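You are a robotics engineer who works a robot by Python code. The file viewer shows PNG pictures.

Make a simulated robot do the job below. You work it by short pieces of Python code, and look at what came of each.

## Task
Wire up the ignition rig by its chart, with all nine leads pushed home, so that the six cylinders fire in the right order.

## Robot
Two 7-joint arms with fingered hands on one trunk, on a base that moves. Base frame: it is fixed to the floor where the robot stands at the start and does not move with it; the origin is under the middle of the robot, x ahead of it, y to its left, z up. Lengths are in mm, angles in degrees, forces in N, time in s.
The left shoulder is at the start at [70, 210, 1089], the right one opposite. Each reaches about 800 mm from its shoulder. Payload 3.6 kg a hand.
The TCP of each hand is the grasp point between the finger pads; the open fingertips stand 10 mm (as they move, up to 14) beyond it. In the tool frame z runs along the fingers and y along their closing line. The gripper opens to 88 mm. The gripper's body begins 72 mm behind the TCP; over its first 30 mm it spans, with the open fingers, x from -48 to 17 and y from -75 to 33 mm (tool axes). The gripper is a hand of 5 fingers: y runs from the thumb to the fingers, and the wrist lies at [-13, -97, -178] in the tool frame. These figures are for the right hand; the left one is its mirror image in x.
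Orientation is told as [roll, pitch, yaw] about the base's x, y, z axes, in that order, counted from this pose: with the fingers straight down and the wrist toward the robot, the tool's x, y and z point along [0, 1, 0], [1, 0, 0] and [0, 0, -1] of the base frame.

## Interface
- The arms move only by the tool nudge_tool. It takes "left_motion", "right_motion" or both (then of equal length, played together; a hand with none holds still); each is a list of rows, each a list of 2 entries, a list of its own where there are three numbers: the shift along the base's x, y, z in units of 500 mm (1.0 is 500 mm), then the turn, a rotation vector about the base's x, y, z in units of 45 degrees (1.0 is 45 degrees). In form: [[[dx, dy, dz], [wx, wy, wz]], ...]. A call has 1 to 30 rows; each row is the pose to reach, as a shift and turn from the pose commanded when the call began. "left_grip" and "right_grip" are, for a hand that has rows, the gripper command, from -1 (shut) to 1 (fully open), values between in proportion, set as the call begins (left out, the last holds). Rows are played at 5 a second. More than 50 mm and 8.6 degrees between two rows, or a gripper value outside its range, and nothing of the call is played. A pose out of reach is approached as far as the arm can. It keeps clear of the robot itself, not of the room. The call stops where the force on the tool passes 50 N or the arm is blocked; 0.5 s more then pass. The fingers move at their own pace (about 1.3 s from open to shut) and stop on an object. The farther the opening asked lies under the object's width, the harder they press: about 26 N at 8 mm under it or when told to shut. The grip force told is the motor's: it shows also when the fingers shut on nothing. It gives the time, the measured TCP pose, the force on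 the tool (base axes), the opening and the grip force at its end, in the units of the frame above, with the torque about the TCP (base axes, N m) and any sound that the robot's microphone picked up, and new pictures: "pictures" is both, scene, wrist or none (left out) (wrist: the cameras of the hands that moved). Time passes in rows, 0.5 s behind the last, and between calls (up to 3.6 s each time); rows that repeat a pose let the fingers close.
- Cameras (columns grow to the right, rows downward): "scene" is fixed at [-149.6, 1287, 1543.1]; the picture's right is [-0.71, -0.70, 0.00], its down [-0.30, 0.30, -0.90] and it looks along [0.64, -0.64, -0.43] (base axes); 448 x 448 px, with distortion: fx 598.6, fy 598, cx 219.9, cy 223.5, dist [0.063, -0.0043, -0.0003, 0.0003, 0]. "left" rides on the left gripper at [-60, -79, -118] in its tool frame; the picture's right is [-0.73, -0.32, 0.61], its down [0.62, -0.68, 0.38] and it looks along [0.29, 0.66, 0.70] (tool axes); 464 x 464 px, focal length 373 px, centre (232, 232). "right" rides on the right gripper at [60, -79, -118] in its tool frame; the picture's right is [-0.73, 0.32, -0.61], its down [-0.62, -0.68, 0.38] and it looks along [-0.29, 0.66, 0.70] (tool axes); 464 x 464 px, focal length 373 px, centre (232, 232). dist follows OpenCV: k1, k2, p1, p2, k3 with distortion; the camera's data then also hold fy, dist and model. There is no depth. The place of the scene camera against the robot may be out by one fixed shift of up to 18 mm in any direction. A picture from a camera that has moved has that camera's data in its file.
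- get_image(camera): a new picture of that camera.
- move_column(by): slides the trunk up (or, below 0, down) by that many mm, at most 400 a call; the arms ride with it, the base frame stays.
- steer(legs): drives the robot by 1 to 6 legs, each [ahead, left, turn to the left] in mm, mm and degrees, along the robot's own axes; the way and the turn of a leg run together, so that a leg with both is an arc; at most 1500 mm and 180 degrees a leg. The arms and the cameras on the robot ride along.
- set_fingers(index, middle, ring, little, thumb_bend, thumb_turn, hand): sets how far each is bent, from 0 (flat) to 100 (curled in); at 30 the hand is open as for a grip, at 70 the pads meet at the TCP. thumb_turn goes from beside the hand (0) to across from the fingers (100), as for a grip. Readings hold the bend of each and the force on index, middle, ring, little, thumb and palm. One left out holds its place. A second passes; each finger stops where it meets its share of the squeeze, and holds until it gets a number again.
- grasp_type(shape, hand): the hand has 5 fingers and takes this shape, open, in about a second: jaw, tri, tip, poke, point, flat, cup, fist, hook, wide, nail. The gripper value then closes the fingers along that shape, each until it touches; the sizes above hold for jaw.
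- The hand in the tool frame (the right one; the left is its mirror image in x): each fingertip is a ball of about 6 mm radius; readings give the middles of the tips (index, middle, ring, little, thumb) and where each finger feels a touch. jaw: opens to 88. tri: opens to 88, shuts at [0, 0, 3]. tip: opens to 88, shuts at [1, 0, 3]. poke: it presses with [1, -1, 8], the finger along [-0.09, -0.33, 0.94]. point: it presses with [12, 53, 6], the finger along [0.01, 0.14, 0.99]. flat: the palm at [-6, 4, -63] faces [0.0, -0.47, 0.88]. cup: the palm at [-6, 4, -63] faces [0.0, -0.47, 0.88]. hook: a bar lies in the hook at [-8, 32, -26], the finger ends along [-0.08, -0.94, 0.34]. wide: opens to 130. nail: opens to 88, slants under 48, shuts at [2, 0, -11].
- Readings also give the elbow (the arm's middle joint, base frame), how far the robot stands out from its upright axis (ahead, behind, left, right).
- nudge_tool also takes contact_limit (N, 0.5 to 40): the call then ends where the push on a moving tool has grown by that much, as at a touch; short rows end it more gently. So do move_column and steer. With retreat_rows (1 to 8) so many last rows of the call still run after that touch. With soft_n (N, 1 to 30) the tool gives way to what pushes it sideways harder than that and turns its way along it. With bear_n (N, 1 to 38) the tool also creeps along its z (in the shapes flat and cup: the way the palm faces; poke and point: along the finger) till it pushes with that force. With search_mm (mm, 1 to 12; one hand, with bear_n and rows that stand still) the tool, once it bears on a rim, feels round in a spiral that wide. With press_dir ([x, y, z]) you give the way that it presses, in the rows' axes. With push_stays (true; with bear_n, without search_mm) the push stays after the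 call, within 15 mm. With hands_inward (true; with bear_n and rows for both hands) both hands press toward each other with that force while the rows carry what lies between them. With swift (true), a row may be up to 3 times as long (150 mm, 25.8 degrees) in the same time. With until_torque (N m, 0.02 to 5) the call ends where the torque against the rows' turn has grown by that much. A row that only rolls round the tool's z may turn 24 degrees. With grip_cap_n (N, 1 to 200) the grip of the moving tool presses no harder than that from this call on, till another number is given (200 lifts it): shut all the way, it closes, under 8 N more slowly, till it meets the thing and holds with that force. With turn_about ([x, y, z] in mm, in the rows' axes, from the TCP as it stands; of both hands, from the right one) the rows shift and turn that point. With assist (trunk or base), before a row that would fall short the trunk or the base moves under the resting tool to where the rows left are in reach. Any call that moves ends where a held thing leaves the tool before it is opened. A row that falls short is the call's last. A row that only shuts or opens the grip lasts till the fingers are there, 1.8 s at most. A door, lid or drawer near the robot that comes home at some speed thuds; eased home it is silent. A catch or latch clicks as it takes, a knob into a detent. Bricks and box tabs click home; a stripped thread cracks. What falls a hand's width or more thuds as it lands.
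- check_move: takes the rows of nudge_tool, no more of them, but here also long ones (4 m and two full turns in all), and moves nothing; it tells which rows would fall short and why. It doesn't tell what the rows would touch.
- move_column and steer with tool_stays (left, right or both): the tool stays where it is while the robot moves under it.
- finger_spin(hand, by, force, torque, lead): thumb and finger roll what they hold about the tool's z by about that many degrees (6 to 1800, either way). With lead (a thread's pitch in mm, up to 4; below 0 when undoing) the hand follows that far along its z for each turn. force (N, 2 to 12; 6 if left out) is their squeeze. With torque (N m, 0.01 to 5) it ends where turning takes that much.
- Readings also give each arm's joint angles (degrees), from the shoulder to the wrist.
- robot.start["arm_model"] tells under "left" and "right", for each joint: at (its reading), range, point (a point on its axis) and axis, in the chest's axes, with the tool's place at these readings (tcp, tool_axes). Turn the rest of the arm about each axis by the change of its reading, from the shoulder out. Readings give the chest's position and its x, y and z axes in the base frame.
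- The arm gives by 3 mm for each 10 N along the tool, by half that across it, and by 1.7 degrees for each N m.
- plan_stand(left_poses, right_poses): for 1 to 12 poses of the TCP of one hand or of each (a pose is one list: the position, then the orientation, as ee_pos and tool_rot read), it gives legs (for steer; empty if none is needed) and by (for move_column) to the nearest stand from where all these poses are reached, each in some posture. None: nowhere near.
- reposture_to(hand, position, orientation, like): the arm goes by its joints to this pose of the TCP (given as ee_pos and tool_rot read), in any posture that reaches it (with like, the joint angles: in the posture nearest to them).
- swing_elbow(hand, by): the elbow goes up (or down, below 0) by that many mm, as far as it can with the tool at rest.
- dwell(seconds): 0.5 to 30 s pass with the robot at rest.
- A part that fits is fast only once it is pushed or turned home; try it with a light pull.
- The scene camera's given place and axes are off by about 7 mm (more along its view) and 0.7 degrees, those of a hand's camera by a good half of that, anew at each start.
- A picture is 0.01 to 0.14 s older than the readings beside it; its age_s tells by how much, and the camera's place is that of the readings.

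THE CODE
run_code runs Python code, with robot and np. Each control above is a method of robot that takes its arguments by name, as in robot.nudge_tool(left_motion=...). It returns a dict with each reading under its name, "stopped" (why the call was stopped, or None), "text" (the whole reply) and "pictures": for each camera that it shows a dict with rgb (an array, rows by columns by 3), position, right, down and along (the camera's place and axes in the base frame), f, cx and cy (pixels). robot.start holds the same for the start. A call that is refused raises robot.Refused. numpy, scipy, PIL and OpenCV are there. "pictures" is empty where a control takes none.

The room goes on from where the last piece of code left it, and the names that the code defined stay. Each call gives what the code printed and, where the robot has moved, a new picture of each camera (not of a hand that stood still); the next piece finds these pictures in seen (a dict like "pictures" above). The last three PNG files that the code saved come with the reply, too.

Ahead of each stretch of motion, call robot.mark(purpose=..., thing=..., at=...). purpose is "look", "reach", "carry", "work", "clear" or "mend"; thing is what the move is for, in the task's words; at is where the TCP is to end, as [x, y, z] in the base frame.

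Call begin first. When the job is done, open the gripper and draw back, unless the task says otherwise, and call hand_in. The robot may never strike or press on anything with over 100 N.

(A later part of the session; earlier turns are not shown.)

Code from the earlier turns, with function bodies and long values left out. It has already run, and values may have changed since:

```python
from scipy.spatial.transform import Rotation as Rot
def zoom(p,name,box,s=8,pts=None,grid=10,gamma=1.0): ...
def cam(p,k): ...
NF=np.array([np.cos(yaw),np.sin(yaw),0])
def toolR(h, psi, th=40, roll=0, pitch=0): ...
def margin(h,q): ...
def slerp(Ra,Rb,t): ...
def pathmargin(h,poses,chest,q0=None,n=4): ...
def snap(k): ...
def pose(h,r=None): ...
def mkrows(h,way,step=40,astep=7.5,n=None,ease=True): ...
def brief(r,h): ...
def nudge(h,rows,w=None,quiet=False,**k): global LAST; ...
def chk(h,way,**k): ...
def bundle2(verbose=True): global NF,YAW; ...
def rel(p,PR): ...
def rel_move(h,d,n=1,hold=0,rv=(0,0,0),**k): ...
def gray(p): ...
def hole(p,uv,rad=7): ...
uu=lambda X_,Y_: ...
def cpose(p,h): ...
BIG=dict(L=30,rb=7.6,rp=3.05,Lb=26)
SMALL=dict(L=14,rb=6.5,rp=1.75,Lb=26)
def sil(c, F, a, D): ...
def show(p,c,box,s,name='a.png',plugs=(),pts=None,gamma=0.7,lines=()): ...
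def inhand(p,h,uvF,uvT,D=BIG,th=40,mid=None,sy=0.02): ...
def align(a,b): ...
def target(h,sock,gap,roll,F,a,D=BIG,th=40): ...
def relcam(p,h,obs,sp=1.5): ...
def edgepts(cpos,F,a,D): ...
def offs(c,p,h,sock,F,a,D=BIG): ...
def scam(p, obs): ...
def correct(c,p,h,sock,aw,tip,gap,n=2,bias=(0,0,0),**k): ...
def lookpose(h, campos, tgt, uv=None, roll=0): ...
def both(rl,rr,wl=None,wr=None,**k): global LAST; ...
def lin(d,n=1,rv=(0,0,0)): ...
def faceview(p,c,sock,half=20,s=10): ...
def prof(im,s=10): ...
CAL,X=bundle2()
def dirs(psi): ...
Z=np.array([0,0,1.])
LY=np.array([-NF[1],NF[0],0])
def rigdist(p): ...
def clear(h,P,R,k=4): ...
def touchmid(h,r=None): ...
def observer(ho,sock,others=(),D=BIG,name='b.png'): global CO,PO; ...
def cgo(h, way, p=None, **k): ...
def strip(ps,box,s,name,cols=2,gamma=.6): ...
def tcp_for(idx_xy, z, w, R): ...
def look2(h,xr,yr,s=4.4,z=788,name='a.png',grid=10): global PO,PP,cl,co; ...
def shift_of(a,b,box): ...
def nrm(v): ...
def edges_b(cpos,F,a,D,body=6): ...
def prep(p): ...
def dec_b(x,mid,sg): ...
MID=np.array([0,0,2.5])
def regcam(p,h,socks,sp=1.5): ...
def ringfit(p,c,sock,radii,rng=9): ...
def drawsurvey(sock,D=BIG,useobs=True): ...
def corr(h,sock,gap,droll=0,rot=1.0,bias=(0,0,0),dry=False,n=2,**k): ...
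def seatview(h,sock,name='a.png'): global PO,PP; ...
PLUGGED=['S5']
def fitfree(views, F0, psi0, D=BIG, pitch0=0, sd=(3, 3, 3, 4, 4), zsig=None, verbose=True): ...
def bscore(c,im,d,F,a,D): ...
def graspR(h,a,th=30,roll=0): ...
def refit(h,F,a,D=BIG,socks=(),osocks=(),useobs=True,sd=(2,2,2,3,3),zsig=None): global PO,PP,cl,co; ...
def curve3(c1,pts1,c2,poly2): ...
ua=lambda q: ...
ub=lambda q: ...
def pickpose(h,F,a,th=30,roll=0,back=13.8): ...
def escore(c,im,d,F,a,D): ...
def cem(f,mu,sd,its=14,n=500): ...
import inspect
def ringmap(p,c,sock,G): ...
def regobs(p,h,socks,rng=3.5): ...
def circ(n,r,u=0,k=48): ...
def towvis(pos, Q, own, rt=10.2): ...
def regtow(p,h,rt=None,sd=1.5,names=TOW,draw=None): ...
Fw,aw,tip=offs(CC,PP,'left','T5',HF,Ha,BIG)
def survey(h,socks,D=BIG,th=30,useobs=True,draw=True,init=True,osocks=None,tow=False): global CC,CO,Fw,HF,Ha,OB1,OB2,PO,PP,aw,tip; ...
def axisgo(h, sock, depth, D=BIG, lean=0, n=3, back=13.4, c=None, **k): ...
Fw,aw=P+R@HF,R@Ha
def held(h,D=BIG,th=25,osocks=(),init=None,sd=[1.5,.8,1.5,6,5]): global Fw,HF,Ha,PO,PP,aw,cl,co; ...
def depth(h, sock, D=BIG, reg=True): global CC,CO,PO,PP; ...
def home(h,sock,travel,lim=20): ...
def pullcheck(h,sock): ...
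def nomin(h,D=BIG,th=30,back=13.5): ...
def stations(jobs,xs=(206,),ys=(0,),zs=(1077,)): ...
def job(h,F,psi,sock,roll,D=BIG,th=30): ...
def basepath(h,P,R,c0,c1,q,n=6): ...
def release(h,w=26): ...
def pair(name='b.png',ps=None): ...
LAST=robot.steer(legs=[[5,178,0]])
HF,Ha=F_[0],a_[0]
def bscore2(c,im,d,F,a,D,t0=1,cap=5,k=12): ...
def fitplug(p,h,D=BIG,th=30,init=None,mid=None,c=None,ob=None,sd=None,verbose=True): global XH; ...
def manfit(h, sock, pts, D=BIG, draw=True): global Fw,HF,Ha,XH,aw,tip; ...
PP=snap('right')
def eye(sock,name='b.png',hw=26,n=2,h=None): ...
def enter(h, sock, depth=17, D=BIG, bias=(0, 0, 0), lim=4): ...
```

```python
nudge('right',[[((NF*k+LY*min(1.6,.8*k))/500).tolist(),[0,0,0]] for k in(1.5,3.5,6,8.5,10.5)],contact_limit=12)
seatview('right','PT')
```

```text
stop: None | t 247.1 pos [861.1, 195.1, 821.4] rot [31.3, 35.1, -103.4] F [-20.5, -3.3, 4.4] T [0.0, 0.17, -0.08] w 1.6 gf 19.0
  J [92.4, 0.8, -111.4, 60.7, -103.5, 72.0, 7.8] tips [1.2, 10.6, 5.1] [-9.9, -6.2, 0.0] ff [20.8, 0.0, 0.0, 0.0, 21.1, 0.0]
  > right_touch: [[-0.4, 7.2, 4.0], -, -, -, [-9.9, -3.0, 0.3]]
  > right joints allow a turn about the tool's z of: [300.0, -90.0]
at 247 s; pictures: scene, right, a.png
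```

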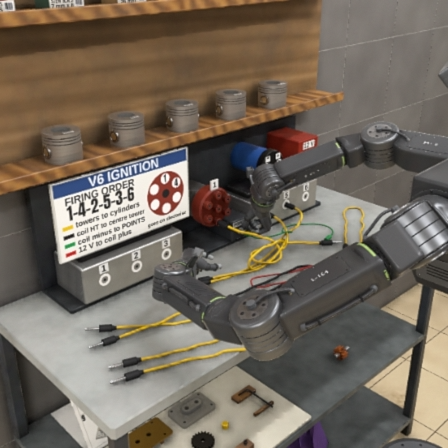

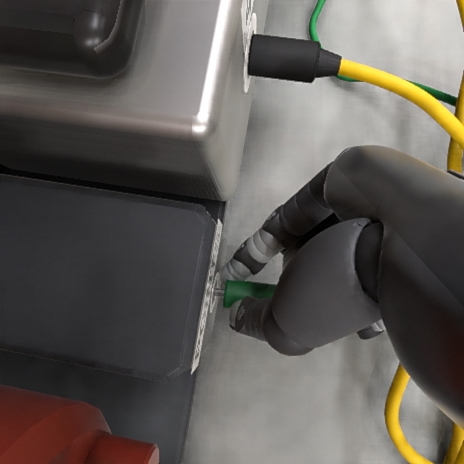

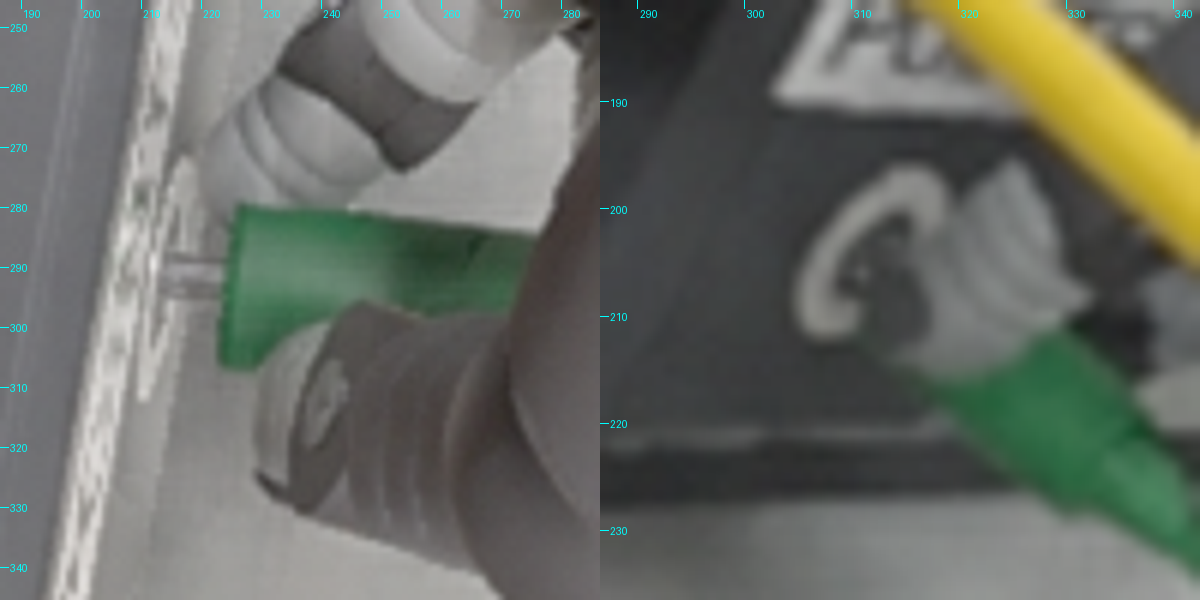

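```python
robot.mark(purpose='mend',thing='fingertips behind the green plug\'s shoulder',at=[833,200,819])
rel_move('right',-NF*8-LY*1,n=2)
p=snap('right');c,o=regcam(p,'right',['PT']);P,R=cpose(p,'right');P=P+np.clip(c.pos-cam(p,'right').pos,-2,2)
Rn=toolR('right',YAW,37,35);Pn=X['PT']-NF*(5+31)-Rn@np.array([0,-1,3.]);print(Pn.round(1),clear('right',Pn+NF*14,Rn))
d=Pn-P;rv=np.degrees(Rot.from_matrix(Rn@R.T).as_rotvec());print(d.round(1),rv.round(1))
nudge('right',lin([0,0,0],1)*3+lin(d,4,rv),w=19)
seatview('right','PT');eye('PT',hw=34)
```

```text
stop: None | t 247.9 pos [858.8, 195.9, 820.1] rot [31.7, 35.2, -103.3] F [-6.2, -0.9, 3.6] T [-0.01, 0.08, -0.08] w 1.5 gf 19.5
  J [92.8, 1.6, -111.6, 63.2, -104.2, 72.1, 9.7] tips [0.2, 8.9, 4.5] [-7.7, -6.5, 0.2] ff [20.9, 0.0, 0.0, 0.0, 21.1, 0.1]
  > right_touch: [[0.3, 6.9, 4.2], -, -, -, [-7.4, -3.9, 0.1]]
  > right joints allow a turn about the tool's z of: [290.0, -90.0]
right PT [-1.2  1.9] 1.14; cam shift [-0.4 -0.8 -0.1] [-0.01  0.01 -0.  ] res 0.0
[830.1 198.  818. ] [(23, 'pip2', 'table'), (24, 'pip3', 'table'), (25, 'pip4', 'table'), (26, 'pip1', 'pts')]
[-27.9   3.2  -1.9] [-0.7 -4.2  7.8]
stop: None | t 252.0 pos [833.3, 199.9, 815.8] rot [36.8, 35.0, -92.2] F [1.8, 0.3, 0.2] T [-0.05, 0.01, 0.0] w 18.6 gf 0.0
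  J [95.1, 6.5, -114.3, 78.0, -111.6, 68.8, 15.0] tips [-0.4, 15.5, 3.6] [0.7, -15.7, 2.1] ff [0.0, 0.0, 0.0, 0.0, 0.0, 0.1]
  > right joints allow a turn about the tool's z of: [320.0, -80.0]
at 252 s; pictures: scene, right, a.png, b.png
```

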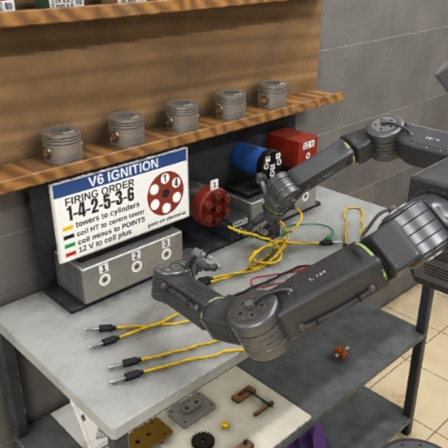

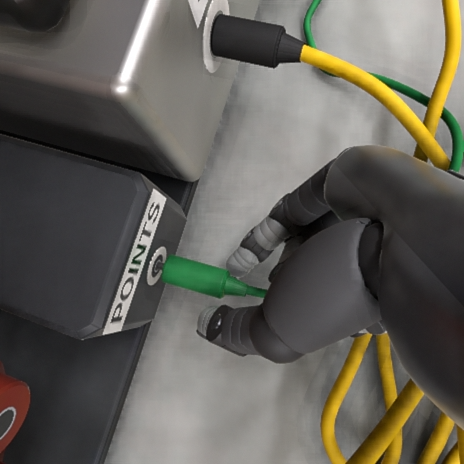

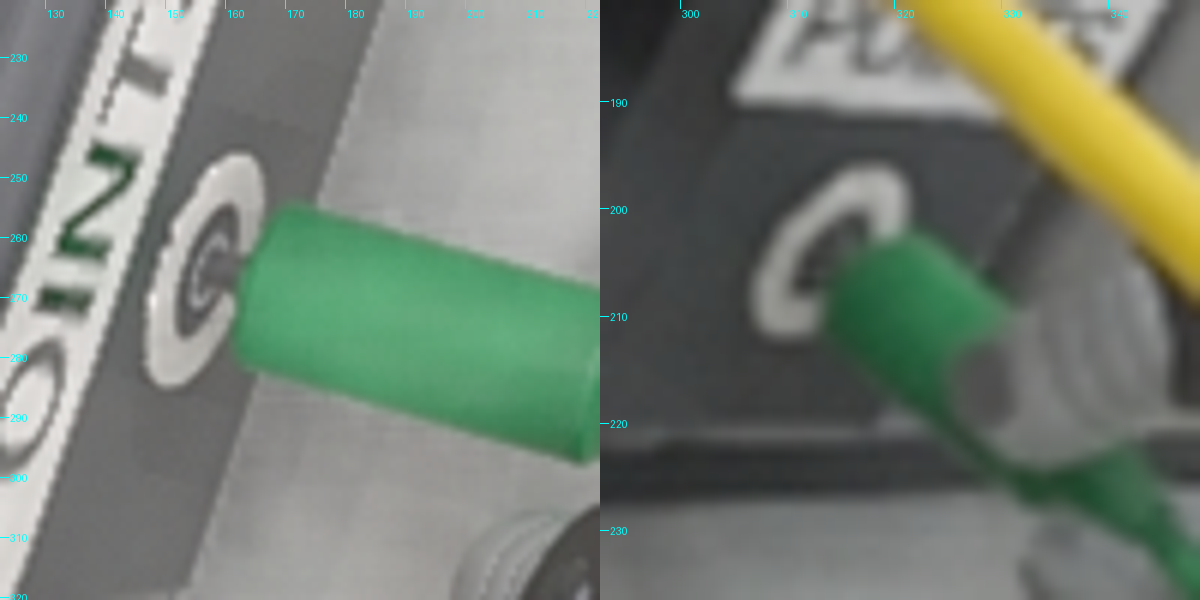

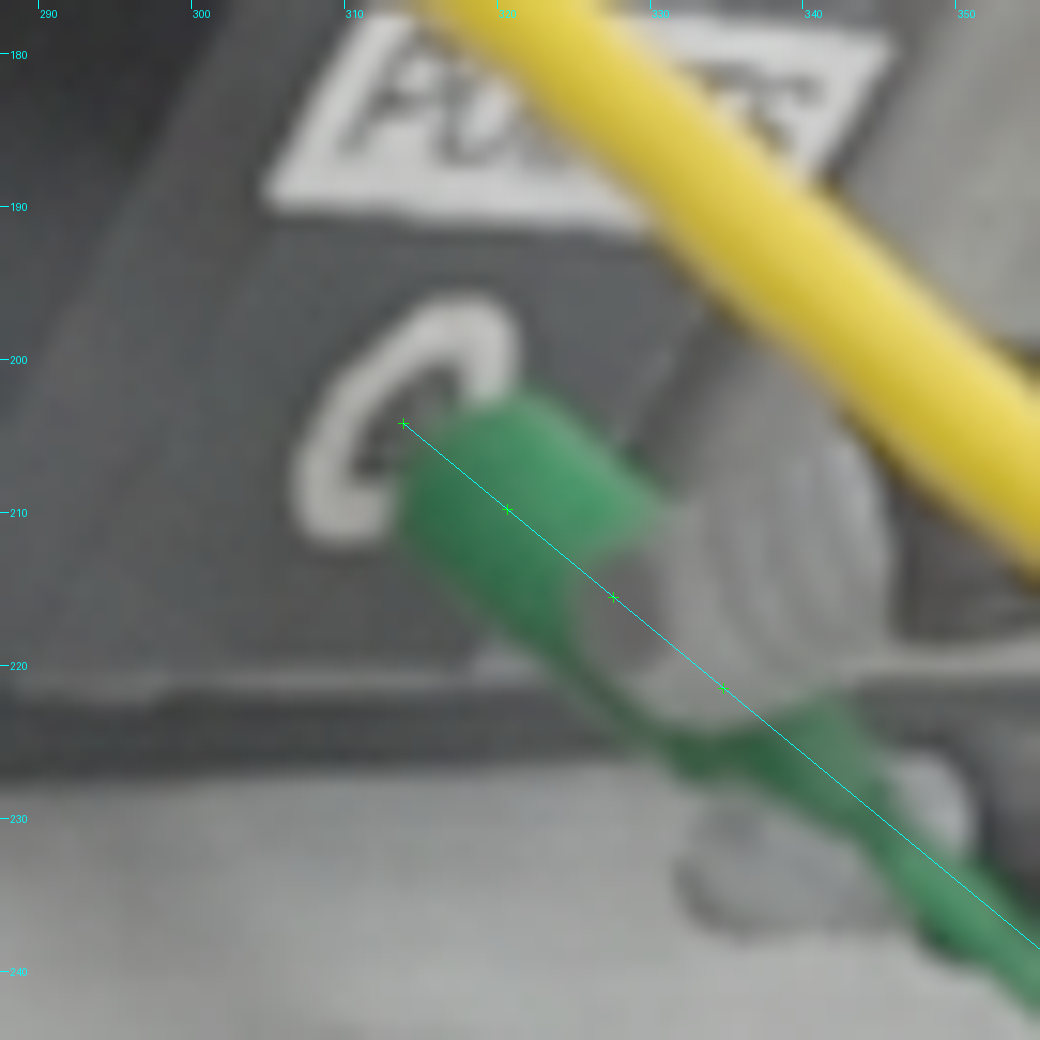

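```python
src=inspect.getsource(depth).replace('def depth(h,sock,D=BIG,reg=True):','def depth(h,sock,D=BIG,reg=True,d0=None,sd=2):').replace("[D['L']*.6,0,0],[5,.04,.04]","[d0 or D['L']*.6,0,0],[sd,.04,.04]")
exec(src)
F,a,P,R=depth('right','PT',SMALL,d0=9,sd=1)
print('shoulder in tool',(R.T@(F-a*26-P)).round(1),'relief',(R.T@(F-a*31-P)).round(1),P.round(1))
```

```text
left joint shift [-1.05 -0.7 ] {'PT': np.float64(1.62)}
right PT [ 0.1 -0.4] 1.96; cam shift [-0.   0.2 -0. ] [0. 0. 0.] res 0.0
depth 10.2 yaw 3.3 pitch -2.7
body centre in tool [15.7 -1.9 10. ] axis [ 0.76 -0.02  0.65]
shoulder in tool [ 6.2 -1.7  1.8] relief [ 2.4 -1.6 -1.4] [832.1 198.3 815.2]
at 253 s; pictures: a.png
```

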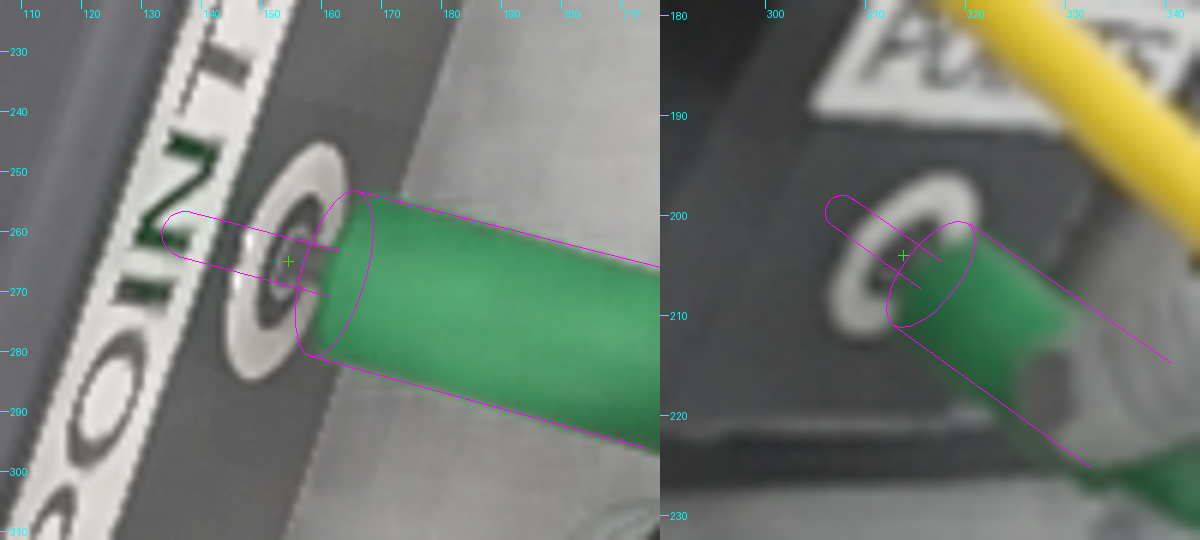

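```python
robot.mark(purpose='work',thing='push the green plug home in POINTS',at=[838,198,818])
nudge('right',lin([-2.8,-0.6,2.4],1))
nudge('right',lin([0,0,0],1)*4,w=0,grip_cap_n=14)
seatview('right','PT');q=cam(PP,'right').proj(X['PT']-NF*30);zoom(PP,'b.png',(q[0]-80,q[1]-55,q[0]+80,q[1]+55),6,gamma=.6)
```

```text
stop: None | t 254.0 pos [830.5, 197.7, 818.6] rot [36.6, 34.9, -92.3] F [1.9, 0.9, 0.1] T [0.0, 0.0, 0.0] w 18.8 gf 0.0
  J [95.4, 7.0, -114.2, 79.2, -111.6, 69.1, 15.4] tips [-0.4, 15.5, 3.6] [0.7, -15.7, 2.1] ff [0.1, 0.0, 0.0, 0.1, 0.0, 0.1]
  > right joints allow a turn about the tool's z of: [320.0, -80.0]
stop: None | t 256.2 pos [828.6, 198.6, 819.9] rot [36.5, 35.0, -92.5] F [-1.3, -0.5, -0.2] T [0.0, 0.01, 0.02] w 0.0 gf 7.9
  J [95.5, 7.0, -114.2, 79.3, -111.6, 69.3, 15.5] tips [0.6, 5.9, 4.1] [0.2, -7.7, 2.8] ff [7.7, 0.1, 0.0, 0.1, 5.2, 0.1]
  > right_touch: [[2.4, 3.7, 5.0], -, -, -, [0.3, -3.1, 3.3]]
  > right joints allow a turn about the tool's z of: [320.0, -80.0]
at 256 s; pictures: scene, right, a.png, b.png
```

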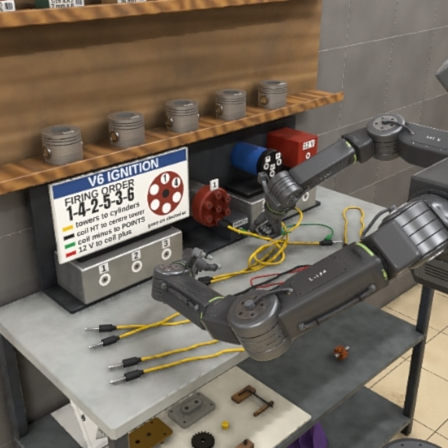

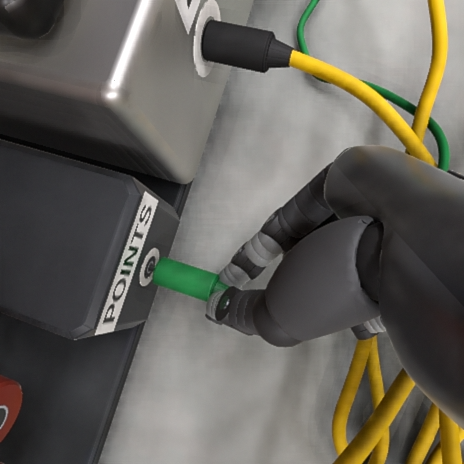

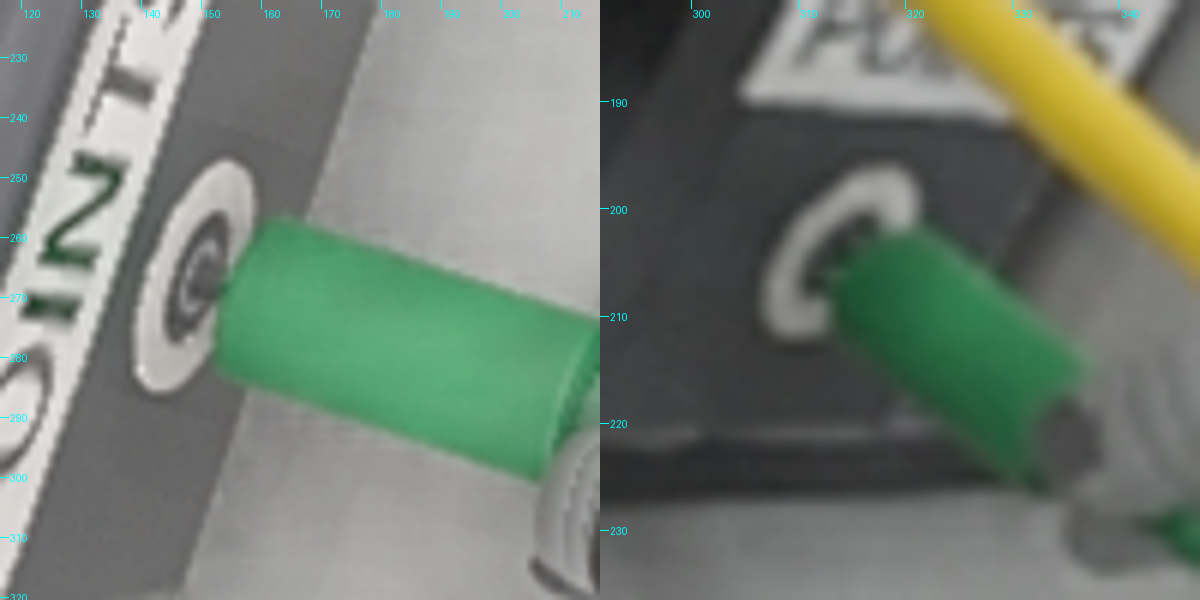

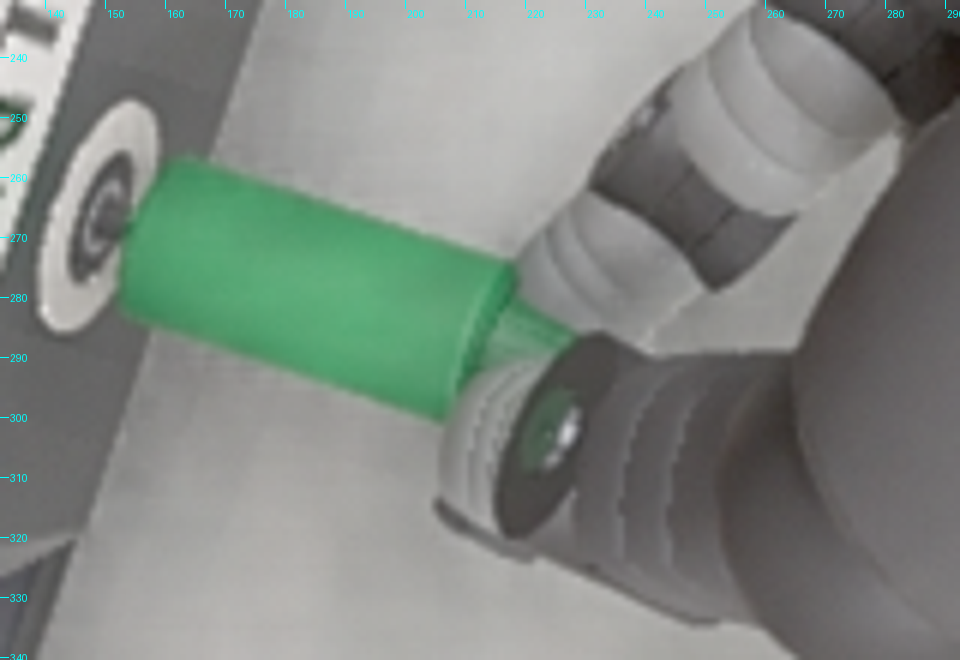

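```python
rel_move('right',NF*15+LY*.3-Z*.6,n=6,contact_limit=24)
seatview('right','PT');q=cam(PP,'right').proj(X['PT']-NF*30);zoom(PP,'b.png',(q[0]-80,q[1]-55,q[0]+80,q[1]+55),6,gamma=.6)
```

```text
stop: None | t 257.8 pos [836.3, 197.1, 819.0] rot [36.0, 34.9, -92.7] F [-21.0, -3.8, -0.2] T [-0.04, 0.17, -0.08] w 0.0 gf 13.8
  J [94.7, 6.1, -113.8, 75.8, -110.4, 68.7, 12.7] tips [0.5, 7.5, 3.2] [-1.9, -6.3, 2.3] ff [26.7, 0.0, 0.0, 0.1, 11.9, 0.0]
  > right_touch: [[1.7, 4.5, 5.1], -, -, -, [-2.7, -2.5, 2.2]]
  > right joints allow a turn about the tool's z of: [320.0, -80.0]
  > heard: snap
at 258 s; pictures: scene, right, a.png, b.png
```

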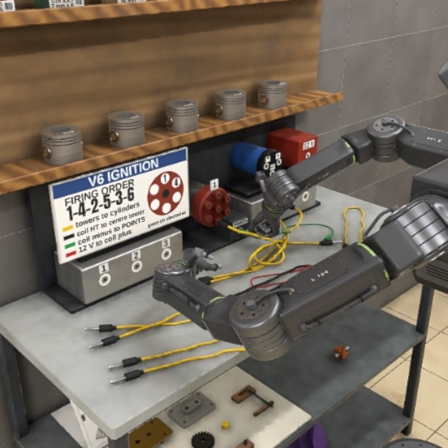

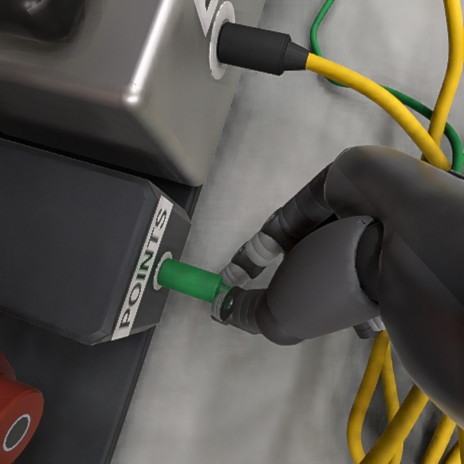

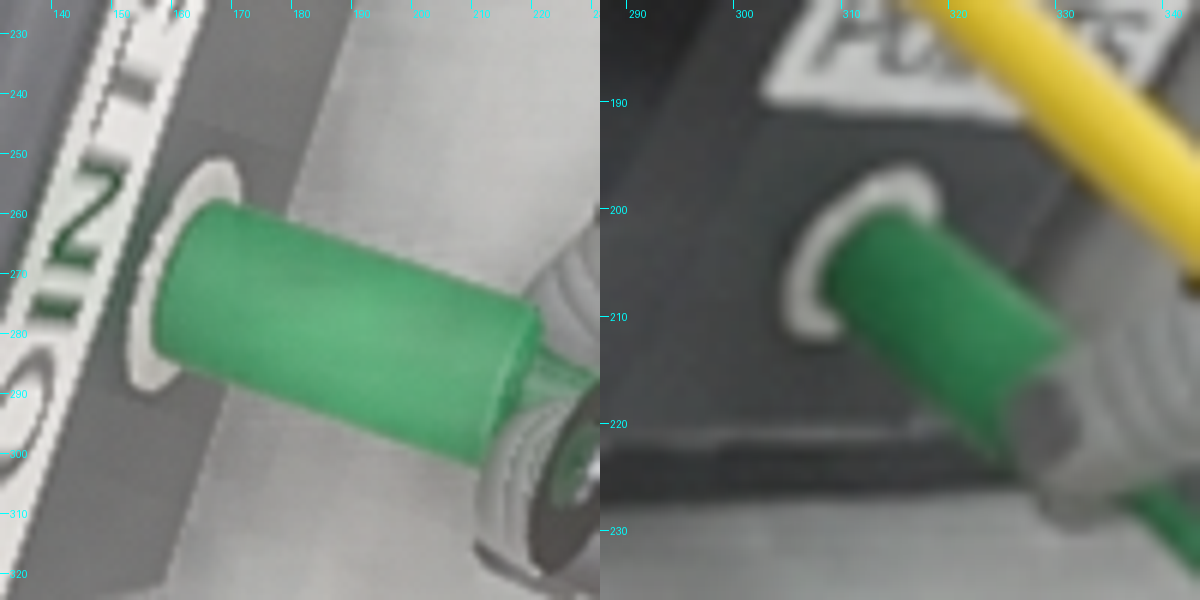

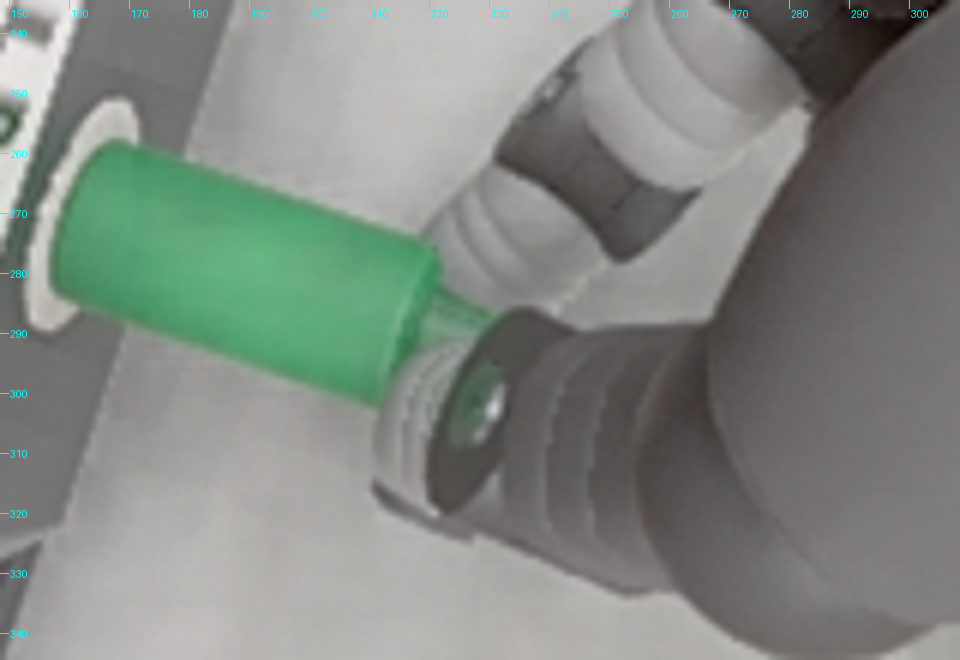

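```python
pullcheck('right','PT');seatview('right','PT');PLUGGED.append('PT')
PS=snap('scene');cs=cam(PS,'scene');zoom(PS,'b.png',(240,170,400,290),8)
```

```text
stop: None | t 259.2 pos [831.7, 197.4, 818.4] rot [36.9, 34.8, -92.4] F [5.9, -2.3, 1.2] T [0.01, 0.0, -0.07] w 0.0 gf 14.2
  J [95.3, 6.7, -114.2, 78.9, -112.0, 69.3, 15.8] tips [1.1, 6.0, 3.6] [0.8, -5.7, 2.0] ff [13.8, 0.0, 0.1, 0.1, 11.6, 0.1]
  > right_touch: [[1.4, 2.8, 3.6], -, -, -, [0.8, -2.5, 3.2]]
  > right joints allow a turn about the tool's z of: [320.0, -80.0]
pull 6.0 N
at 259 s; pictures: scene, right, a.png, b.png
```

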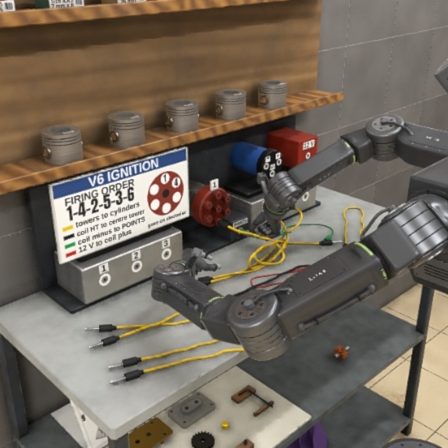

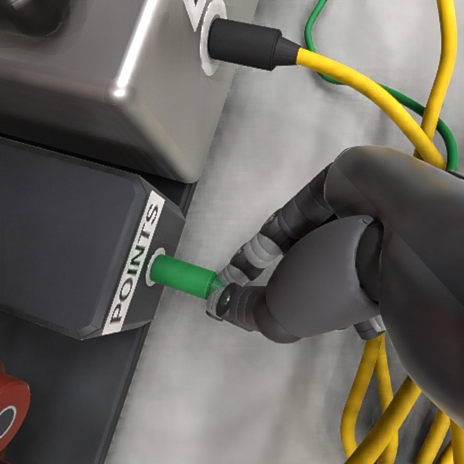

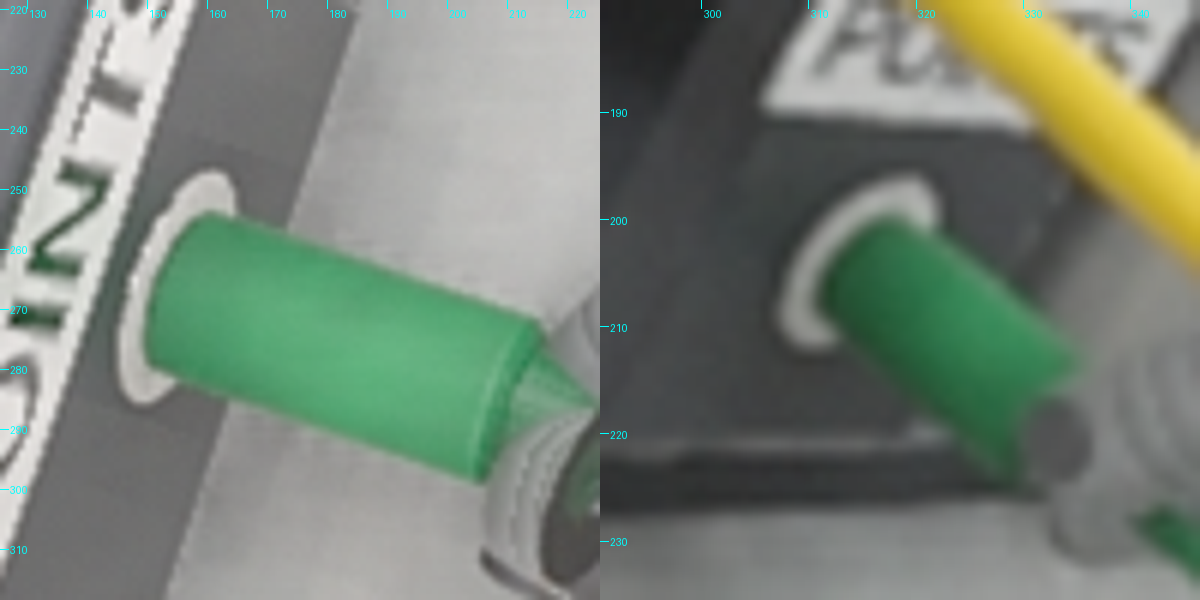

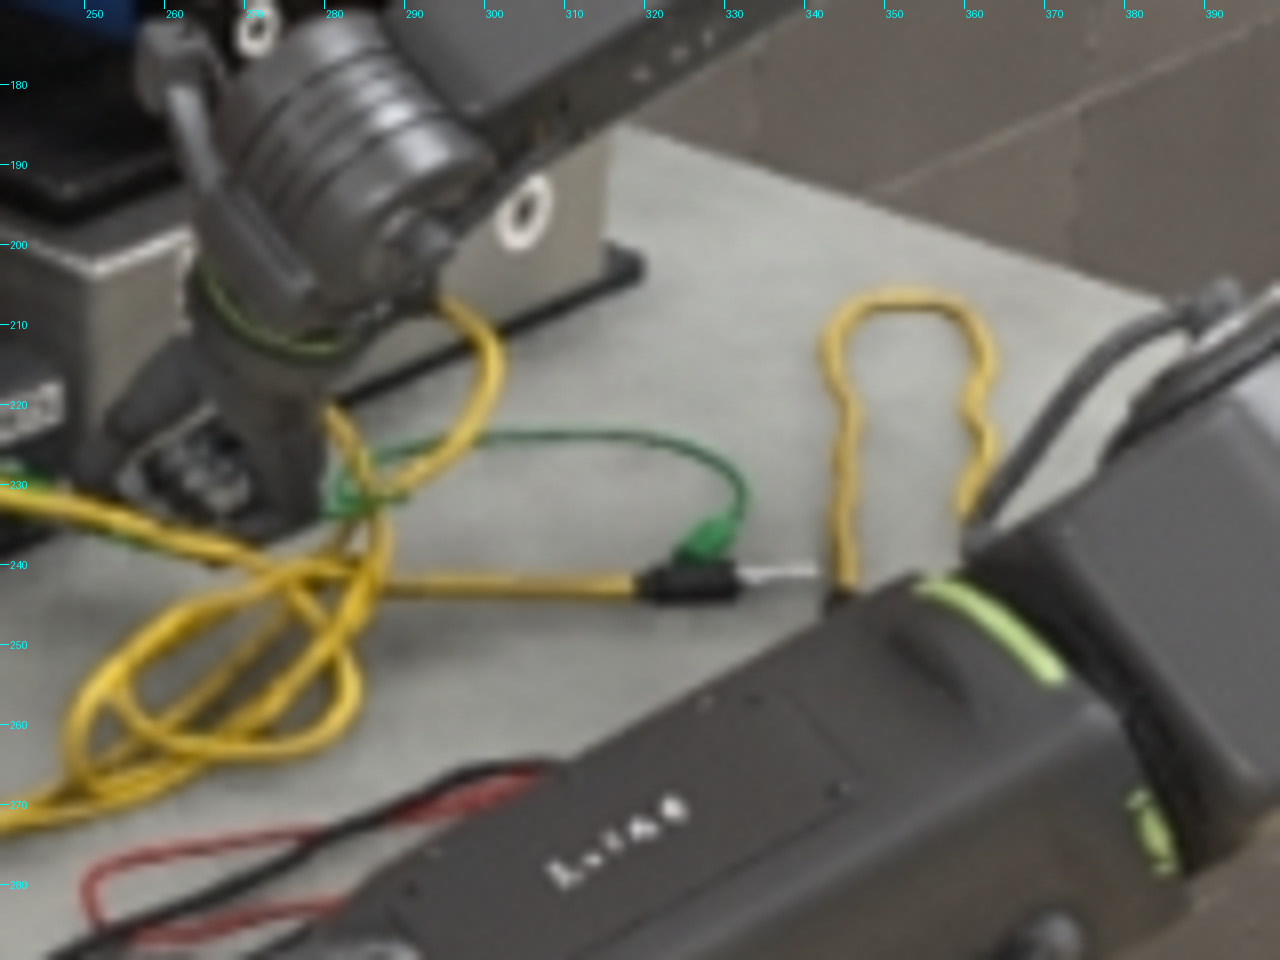

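```python
F1=np.array([620.5,49.5,788.2]);aF=dirs(122.5)[0]
Pk,Rk=pickpose('right',F1,aF,30);P,R=pose('right')
wr=[(P-R[:,2]*40,R),(np.array([760,140,895.]),slerp(R,Rk,.3)),(np.array([670,55,880.]),slerp(R,Rk,.8)),(Pk+[0,0,40],Rk),(Pk+[0,0,20],Rk)]
PoL,RoL=lookpose('left',np.array([690,235,985.]),[775,-40,815],roll=10);print(PoL.round(),clear('left',PoL,RoL,2))
Pl,Rl=pose('left');wl=[(np.array([735,380,905.]),slerp(Rl,RoL,.3)),(np.array([730,230,915.]),slerp(Rl,RoL,.8)),(PoL,RoL)]
chk('right',wr);chk('left',wl)
rr=mkrows('right',wr);rl=mkrows('left',wl);print(len(rr),len(rl))
```

```text
[724. 141. 868.] [(39, 'k4', 'plugPT'), (48, 'k3', 'plugPT')]
every row is in reach
right fingertips at the last pose, as now bent (base frame): [[630.0, 43.0, 809.0], [641.0, 10.0, 852.0], [648.0, -2.0, 849.0], [652.0, -12.0, 848.0], [620.0, 36.0, 811.0]]
left hand would fall short: row 8, 9, 10 (row 8: the arm would meet the other arm; short by 9.0 mm and 0.0 degrees; the last pose is in reach with the trunk moved by 50.0 mm; with assist the robot looks for a place from which the rows are in reach)
left fingertips at the last pose, as now bent (base frame): [[741.0, 133.0, 864.0], [736.0, 178.0, 881.0], [736.0, 192.0, 872.0], [737.0, 200.0, 867.0], [705.0, 146.0, 870.0]]
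21 10
at 259 s; pictures: scene
```

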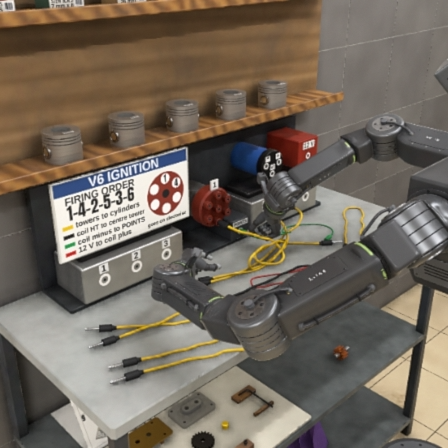

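```python
PoL,RoL=lookpose('left',np.array([690,235,997.]),[775,-40,815],roll=10)
wl=[(np.array([735,385,905.]),slerp(Rl,RoL,.3)),(np.array([730,240,915.]),slerp(Rl,RoL,.8)),(PoL,RoL)]
zero=[[0,0,0],[0,0,0]]
def pad(rows,before=0,n=None):
    rows=[zero]*before+rows;return rows+[rows[-1]]*((n or 0)-len(rows))
rl=pad(mkrows('left',wl,step=30),9,len(rr));rr=pad(rr,0,len(rl));t=robot.check_move(left_motion=rl,right_motion=rr)['text'];print(t)
if 'fall short' not in t:
    robot.mark(purpose='clear',thing='green plug in POINTS',at=(P-R[:,2]*40).round().tolist())
    release('right',24)
    robot.mark(purpose='reach',thing='yellow lead for cylinder 6, first plug',at=Pk.round().tolist())
    rr=pad(mkrows('right',wr),0,len(rl));both(rl,rr,wr=24)
    F1,aF=refit('right',F1,aF,BIG,useobs=False,zsig=.3);PO=snap('left');pair()
```

```text
every row is in reach
left fingertips at the last pose, as now bent (base frame): [[740.0, 136.0, 873.0], [735.0, 181.0, 891.0], [735.0, 195.0, 883.0], [736.0, 204.0, 877.0], [704.0, 150.0, 879.0]]
right fingertips at the last pose, as now bent (base frame): [[630.0, 43.0, 809.0], [641.0, 10.0, 852.0], [648.0, -2.0, 849.0], [652.0, -12.0, 848.0], [620.0, 36.0, 811.0]]
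stop: None | t 265.7 pos [722.1, 144.9, 875.2] rot [-60.7, 8.8, -19.1] F [-0.3, -0.1, -0.3] T [0.03, 0.01, -0.02] w 28.2 gf 0.0
  J [67.6, 38.4, -79.3, 98.7, 95.0, -30.3, 52.8] tips [-0.2, 19.5, 3.3] [0.0, -19.7, 2.4] ff [0.1, 0.0, 0.1, 0.1, 0.0, 0.1]
  > left joints allow a turn about the tool's z of: [90.0, -100.0]
  > right joints allow a turn about the tool's z of: [0.0, 0.0]
stop: None | t 265.7 pos [628.5, 36.3, 810.9] rot [30.1, 0.5, 32.5] F [-0.2, -0.1, -0.8] T [-0.02, 0.01, 0.0] w 25.4 gf 0.2
  J [97.0, 67.0, -120.8, 120.6, -80.1, 23.7, -162.6] tips [-0.1, 17.8, 3.3] [-0.4, -19.7, 3.2] ff [0.0, 0.0, 0.1, 0.0, 0.0, 0.0]
  > left joints allow a turn about the tool's z of: [90.0, -100.0]
  > right joints allow a turn about the tool's z of: [0.0, 0.0]
plug at [620.5  45.7 788.2 123.   -0.5] score 105.1
body centre in tool [-10.5  -2.1  19.9] axis [ 0.86 -0.01  0.51]
at 266 s; pictures: scene, right, left, a.png, b.png
```

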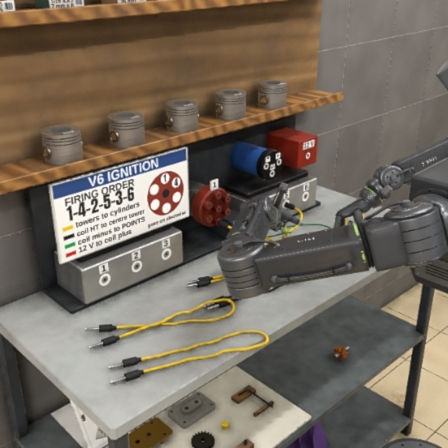

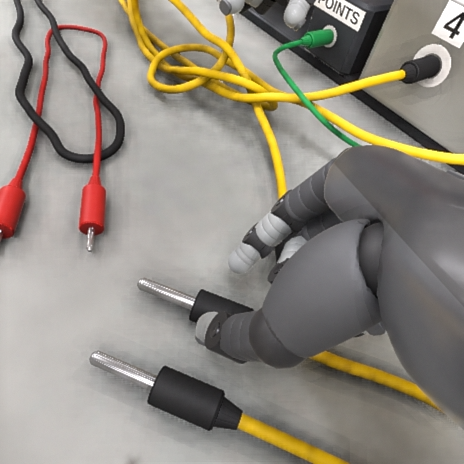

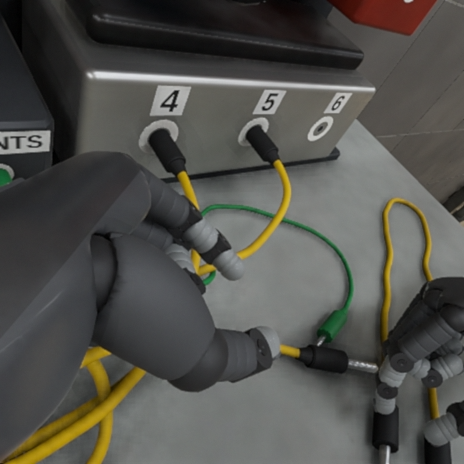

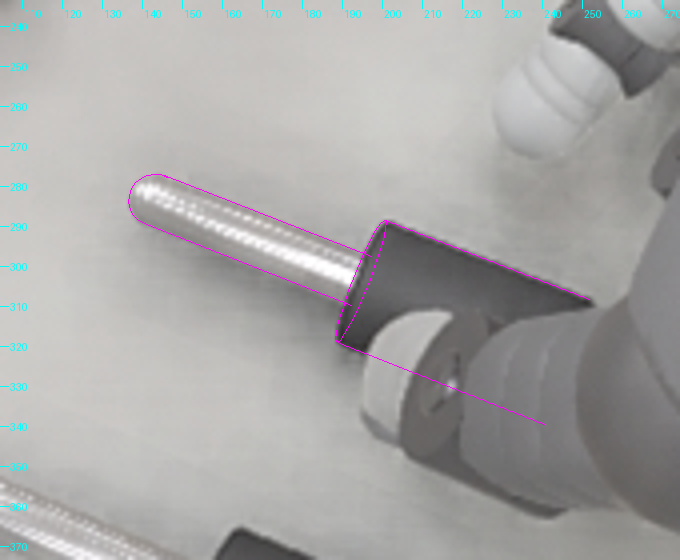

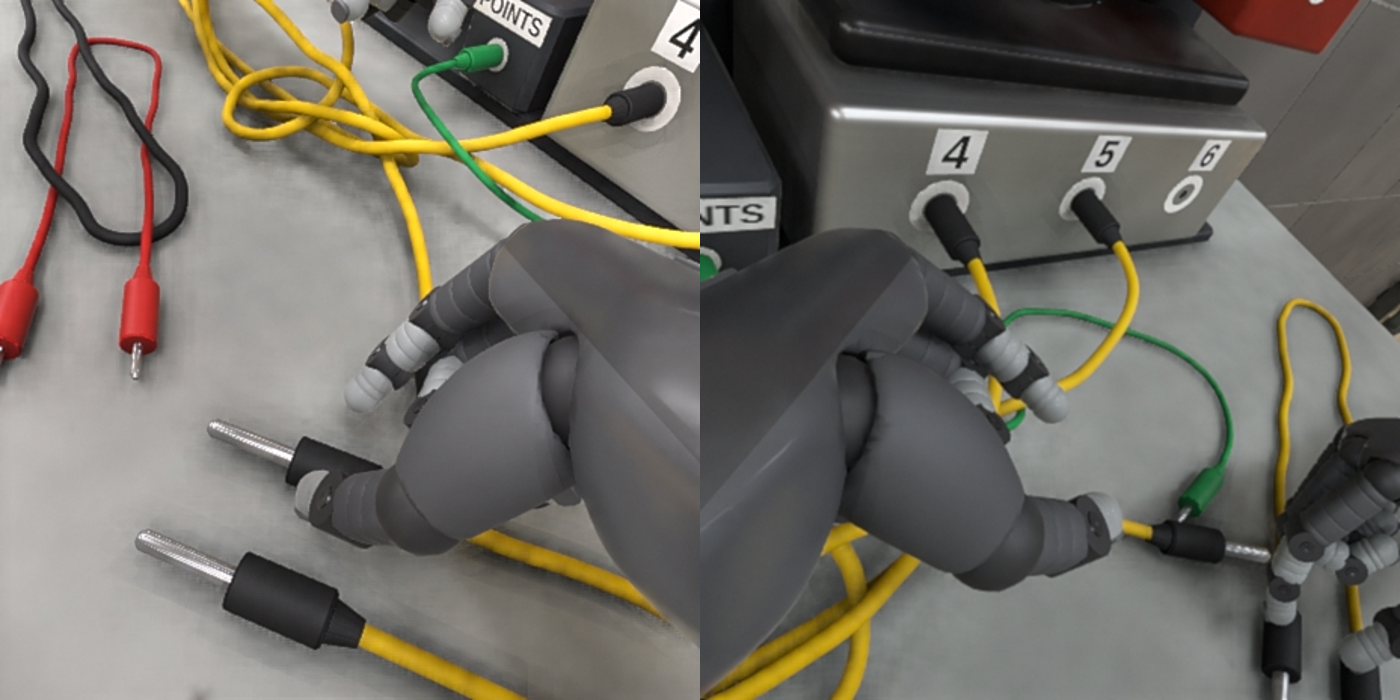

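```python
def grab(h,F,a,R=None,D=BIG,back=14,up=0.3,cap=11,side=0,th=30):
    global PP,HF,Ha
    R=graspR(h,a,th) if R is None else R;Pk=F-a*back-R@(MID+[0,-.6,0])+R[:,1]*side;Pk[2]=788.3
    cgo(h,[(Pk+[0,0,7],R),(Pk,R)],p=PP,step=6,contact_limit=2.5,quiet=True)
    z=LAST[h+'_ee_pos'][2];print('down:',LAST['stopped'] is not None,LAST[h+'_ee_pos'],LAST[h+'_wrist_force'],[l for l in LAST['text'].split('\n') if 'touch' in l])
    if z>793.5: print('stopped high');return False
    rel_move(h,np.array([0,0,up if LAST['stopped'] else max(up,790.8-z)])-R[:,1]*side,n=1,hold=3,w=0,grip_cap_n=cap)
    PP=snap(h);HF,Ha=fitplug(PP,h,D,th=th,init=[back,-.6,0,th,0],sd=[1.5,.8,1.5,3,4])
    P,R=cpose(PP,h);c=cam(PP,h);q=c.proj(P+R@HF);show(PP,c,(q[0]-85,q[1]-70,q[0]+85,q[1]+70),4,'a.png',plugs=[(P+R@HF,R@Ha,D)]);return True
grab('right',F1,aF)
```

```text
down: True [628.7, 34.3, 790.4] [-0.1, -0.3, -0.4] []
stop: None | t 269.4 pos [628.3, 34.7, 791.1] rot [29.8, -0.2, 33.0] F [-0.1, 0.1, -0.6] T [0.01, -0.01, 0.0] w 11.6 gf 11.7
  J [93.6, 66.3, -120.3, 119.3, -81.0, 21.6, -164.5] tips [1.0, 12.2, 2.8] [-0.4, -10.3, 1.9] ff [9.7, 0.0, 0.0, 0.1, 9.7, 0.0]
  > right_touch: [[1.2, 8.6, 2.7], -, -, -, [0.5, -5.7, 1.6]]
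  > right joints allow a turn about the tool's z of: [0.0, 0.0]
plug fit [behind,dy,dn,tilt,yaw] [13.4 -1.5 -0.2 31.2 -2.6] score [110.0]
at 269 s; pictures: scene, right, a.png
```

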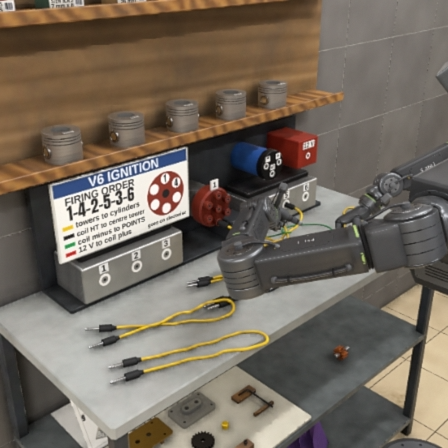

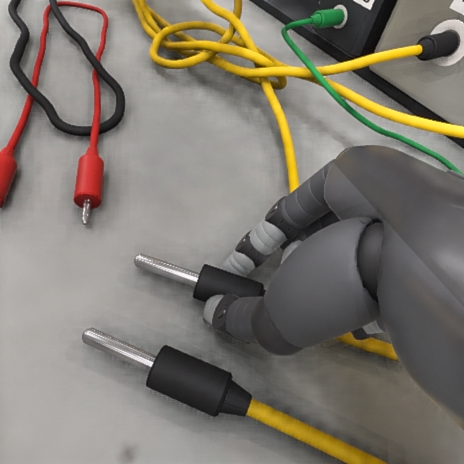

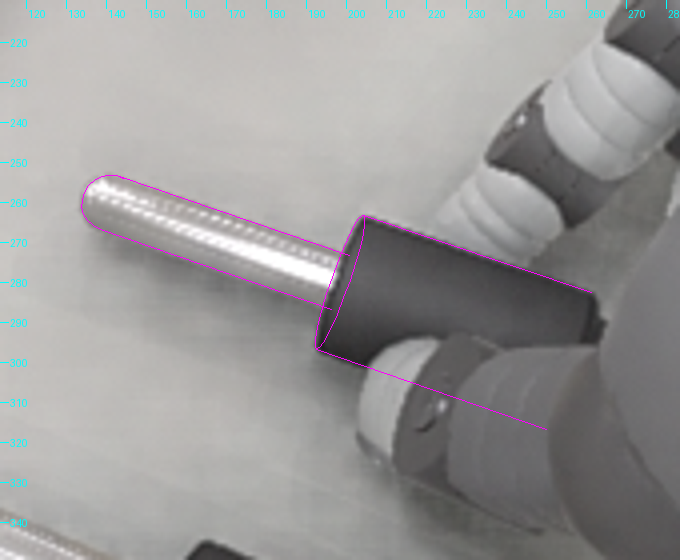

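```python
P,R=pose('right');ch=np.array(LAST['chest position'])
for roll in(25,35,45,55):
    Pt,Rt=target('right','S6',13,roll,HF,Ha,BIG,30);print(roll,Pt.round(),clear('right',Pt+NF*46,Rt,3),[round(m[0]) for m in pathmargin('right',[(P,R),(Pt,Rt),(Pt+NF*46,Rt)],ch,LAST['right_joint angles'])])
Pt,Rt=target('right','S6',13,50,HF,Ha,BIG,30)
way=[(P+[0,0,12],R),(P+[8,-5,45],slerp(R,Rt,.08)),(np.array([700,-35,862.]),slerp(R,Rt,.48)),(Pt-NF*30+[0,3,10],slerp(R,Rt,.92)),(Pt,Rt)]
chk('right',way,step=30,astep=7)
```

```text
25 [798. -80. 840.] [(-3, 'cam', 'v12'), (11, 'pip1', 'bankR'), (18, 'th2', 'bankR')] [10, 8, 11]
35 [798. -80. 839.] [(-3, 'cam', 'v12'), (11, 'pip1', 'bankR'), (18, 'th2', 'bankR')] [10, 12, 16]
45 [798. -80. 839.] [(-3, 'cam', 'v12'), (11, 'pip1', 'bankR'), (18, 'th2', 'bankR')] [10, 16, 20]
55 [798. -80. 838.] [(11, 'cam', 'v12'), (11, 'pip1', 'bankR'), (18, 'th2', 'bankR')] [10, 21, 24]
every row is in reach
right fingertips at the last pose, as now bent (base frame): [[800.0, -87.0, 828.0], [767.0, -105.0, 866.0], [753.0, -100.0, 867.0], [743.0, -98.0, 867.0], [800.0, -73.0, 845.0]]
at 269 s; pictures: scene
```

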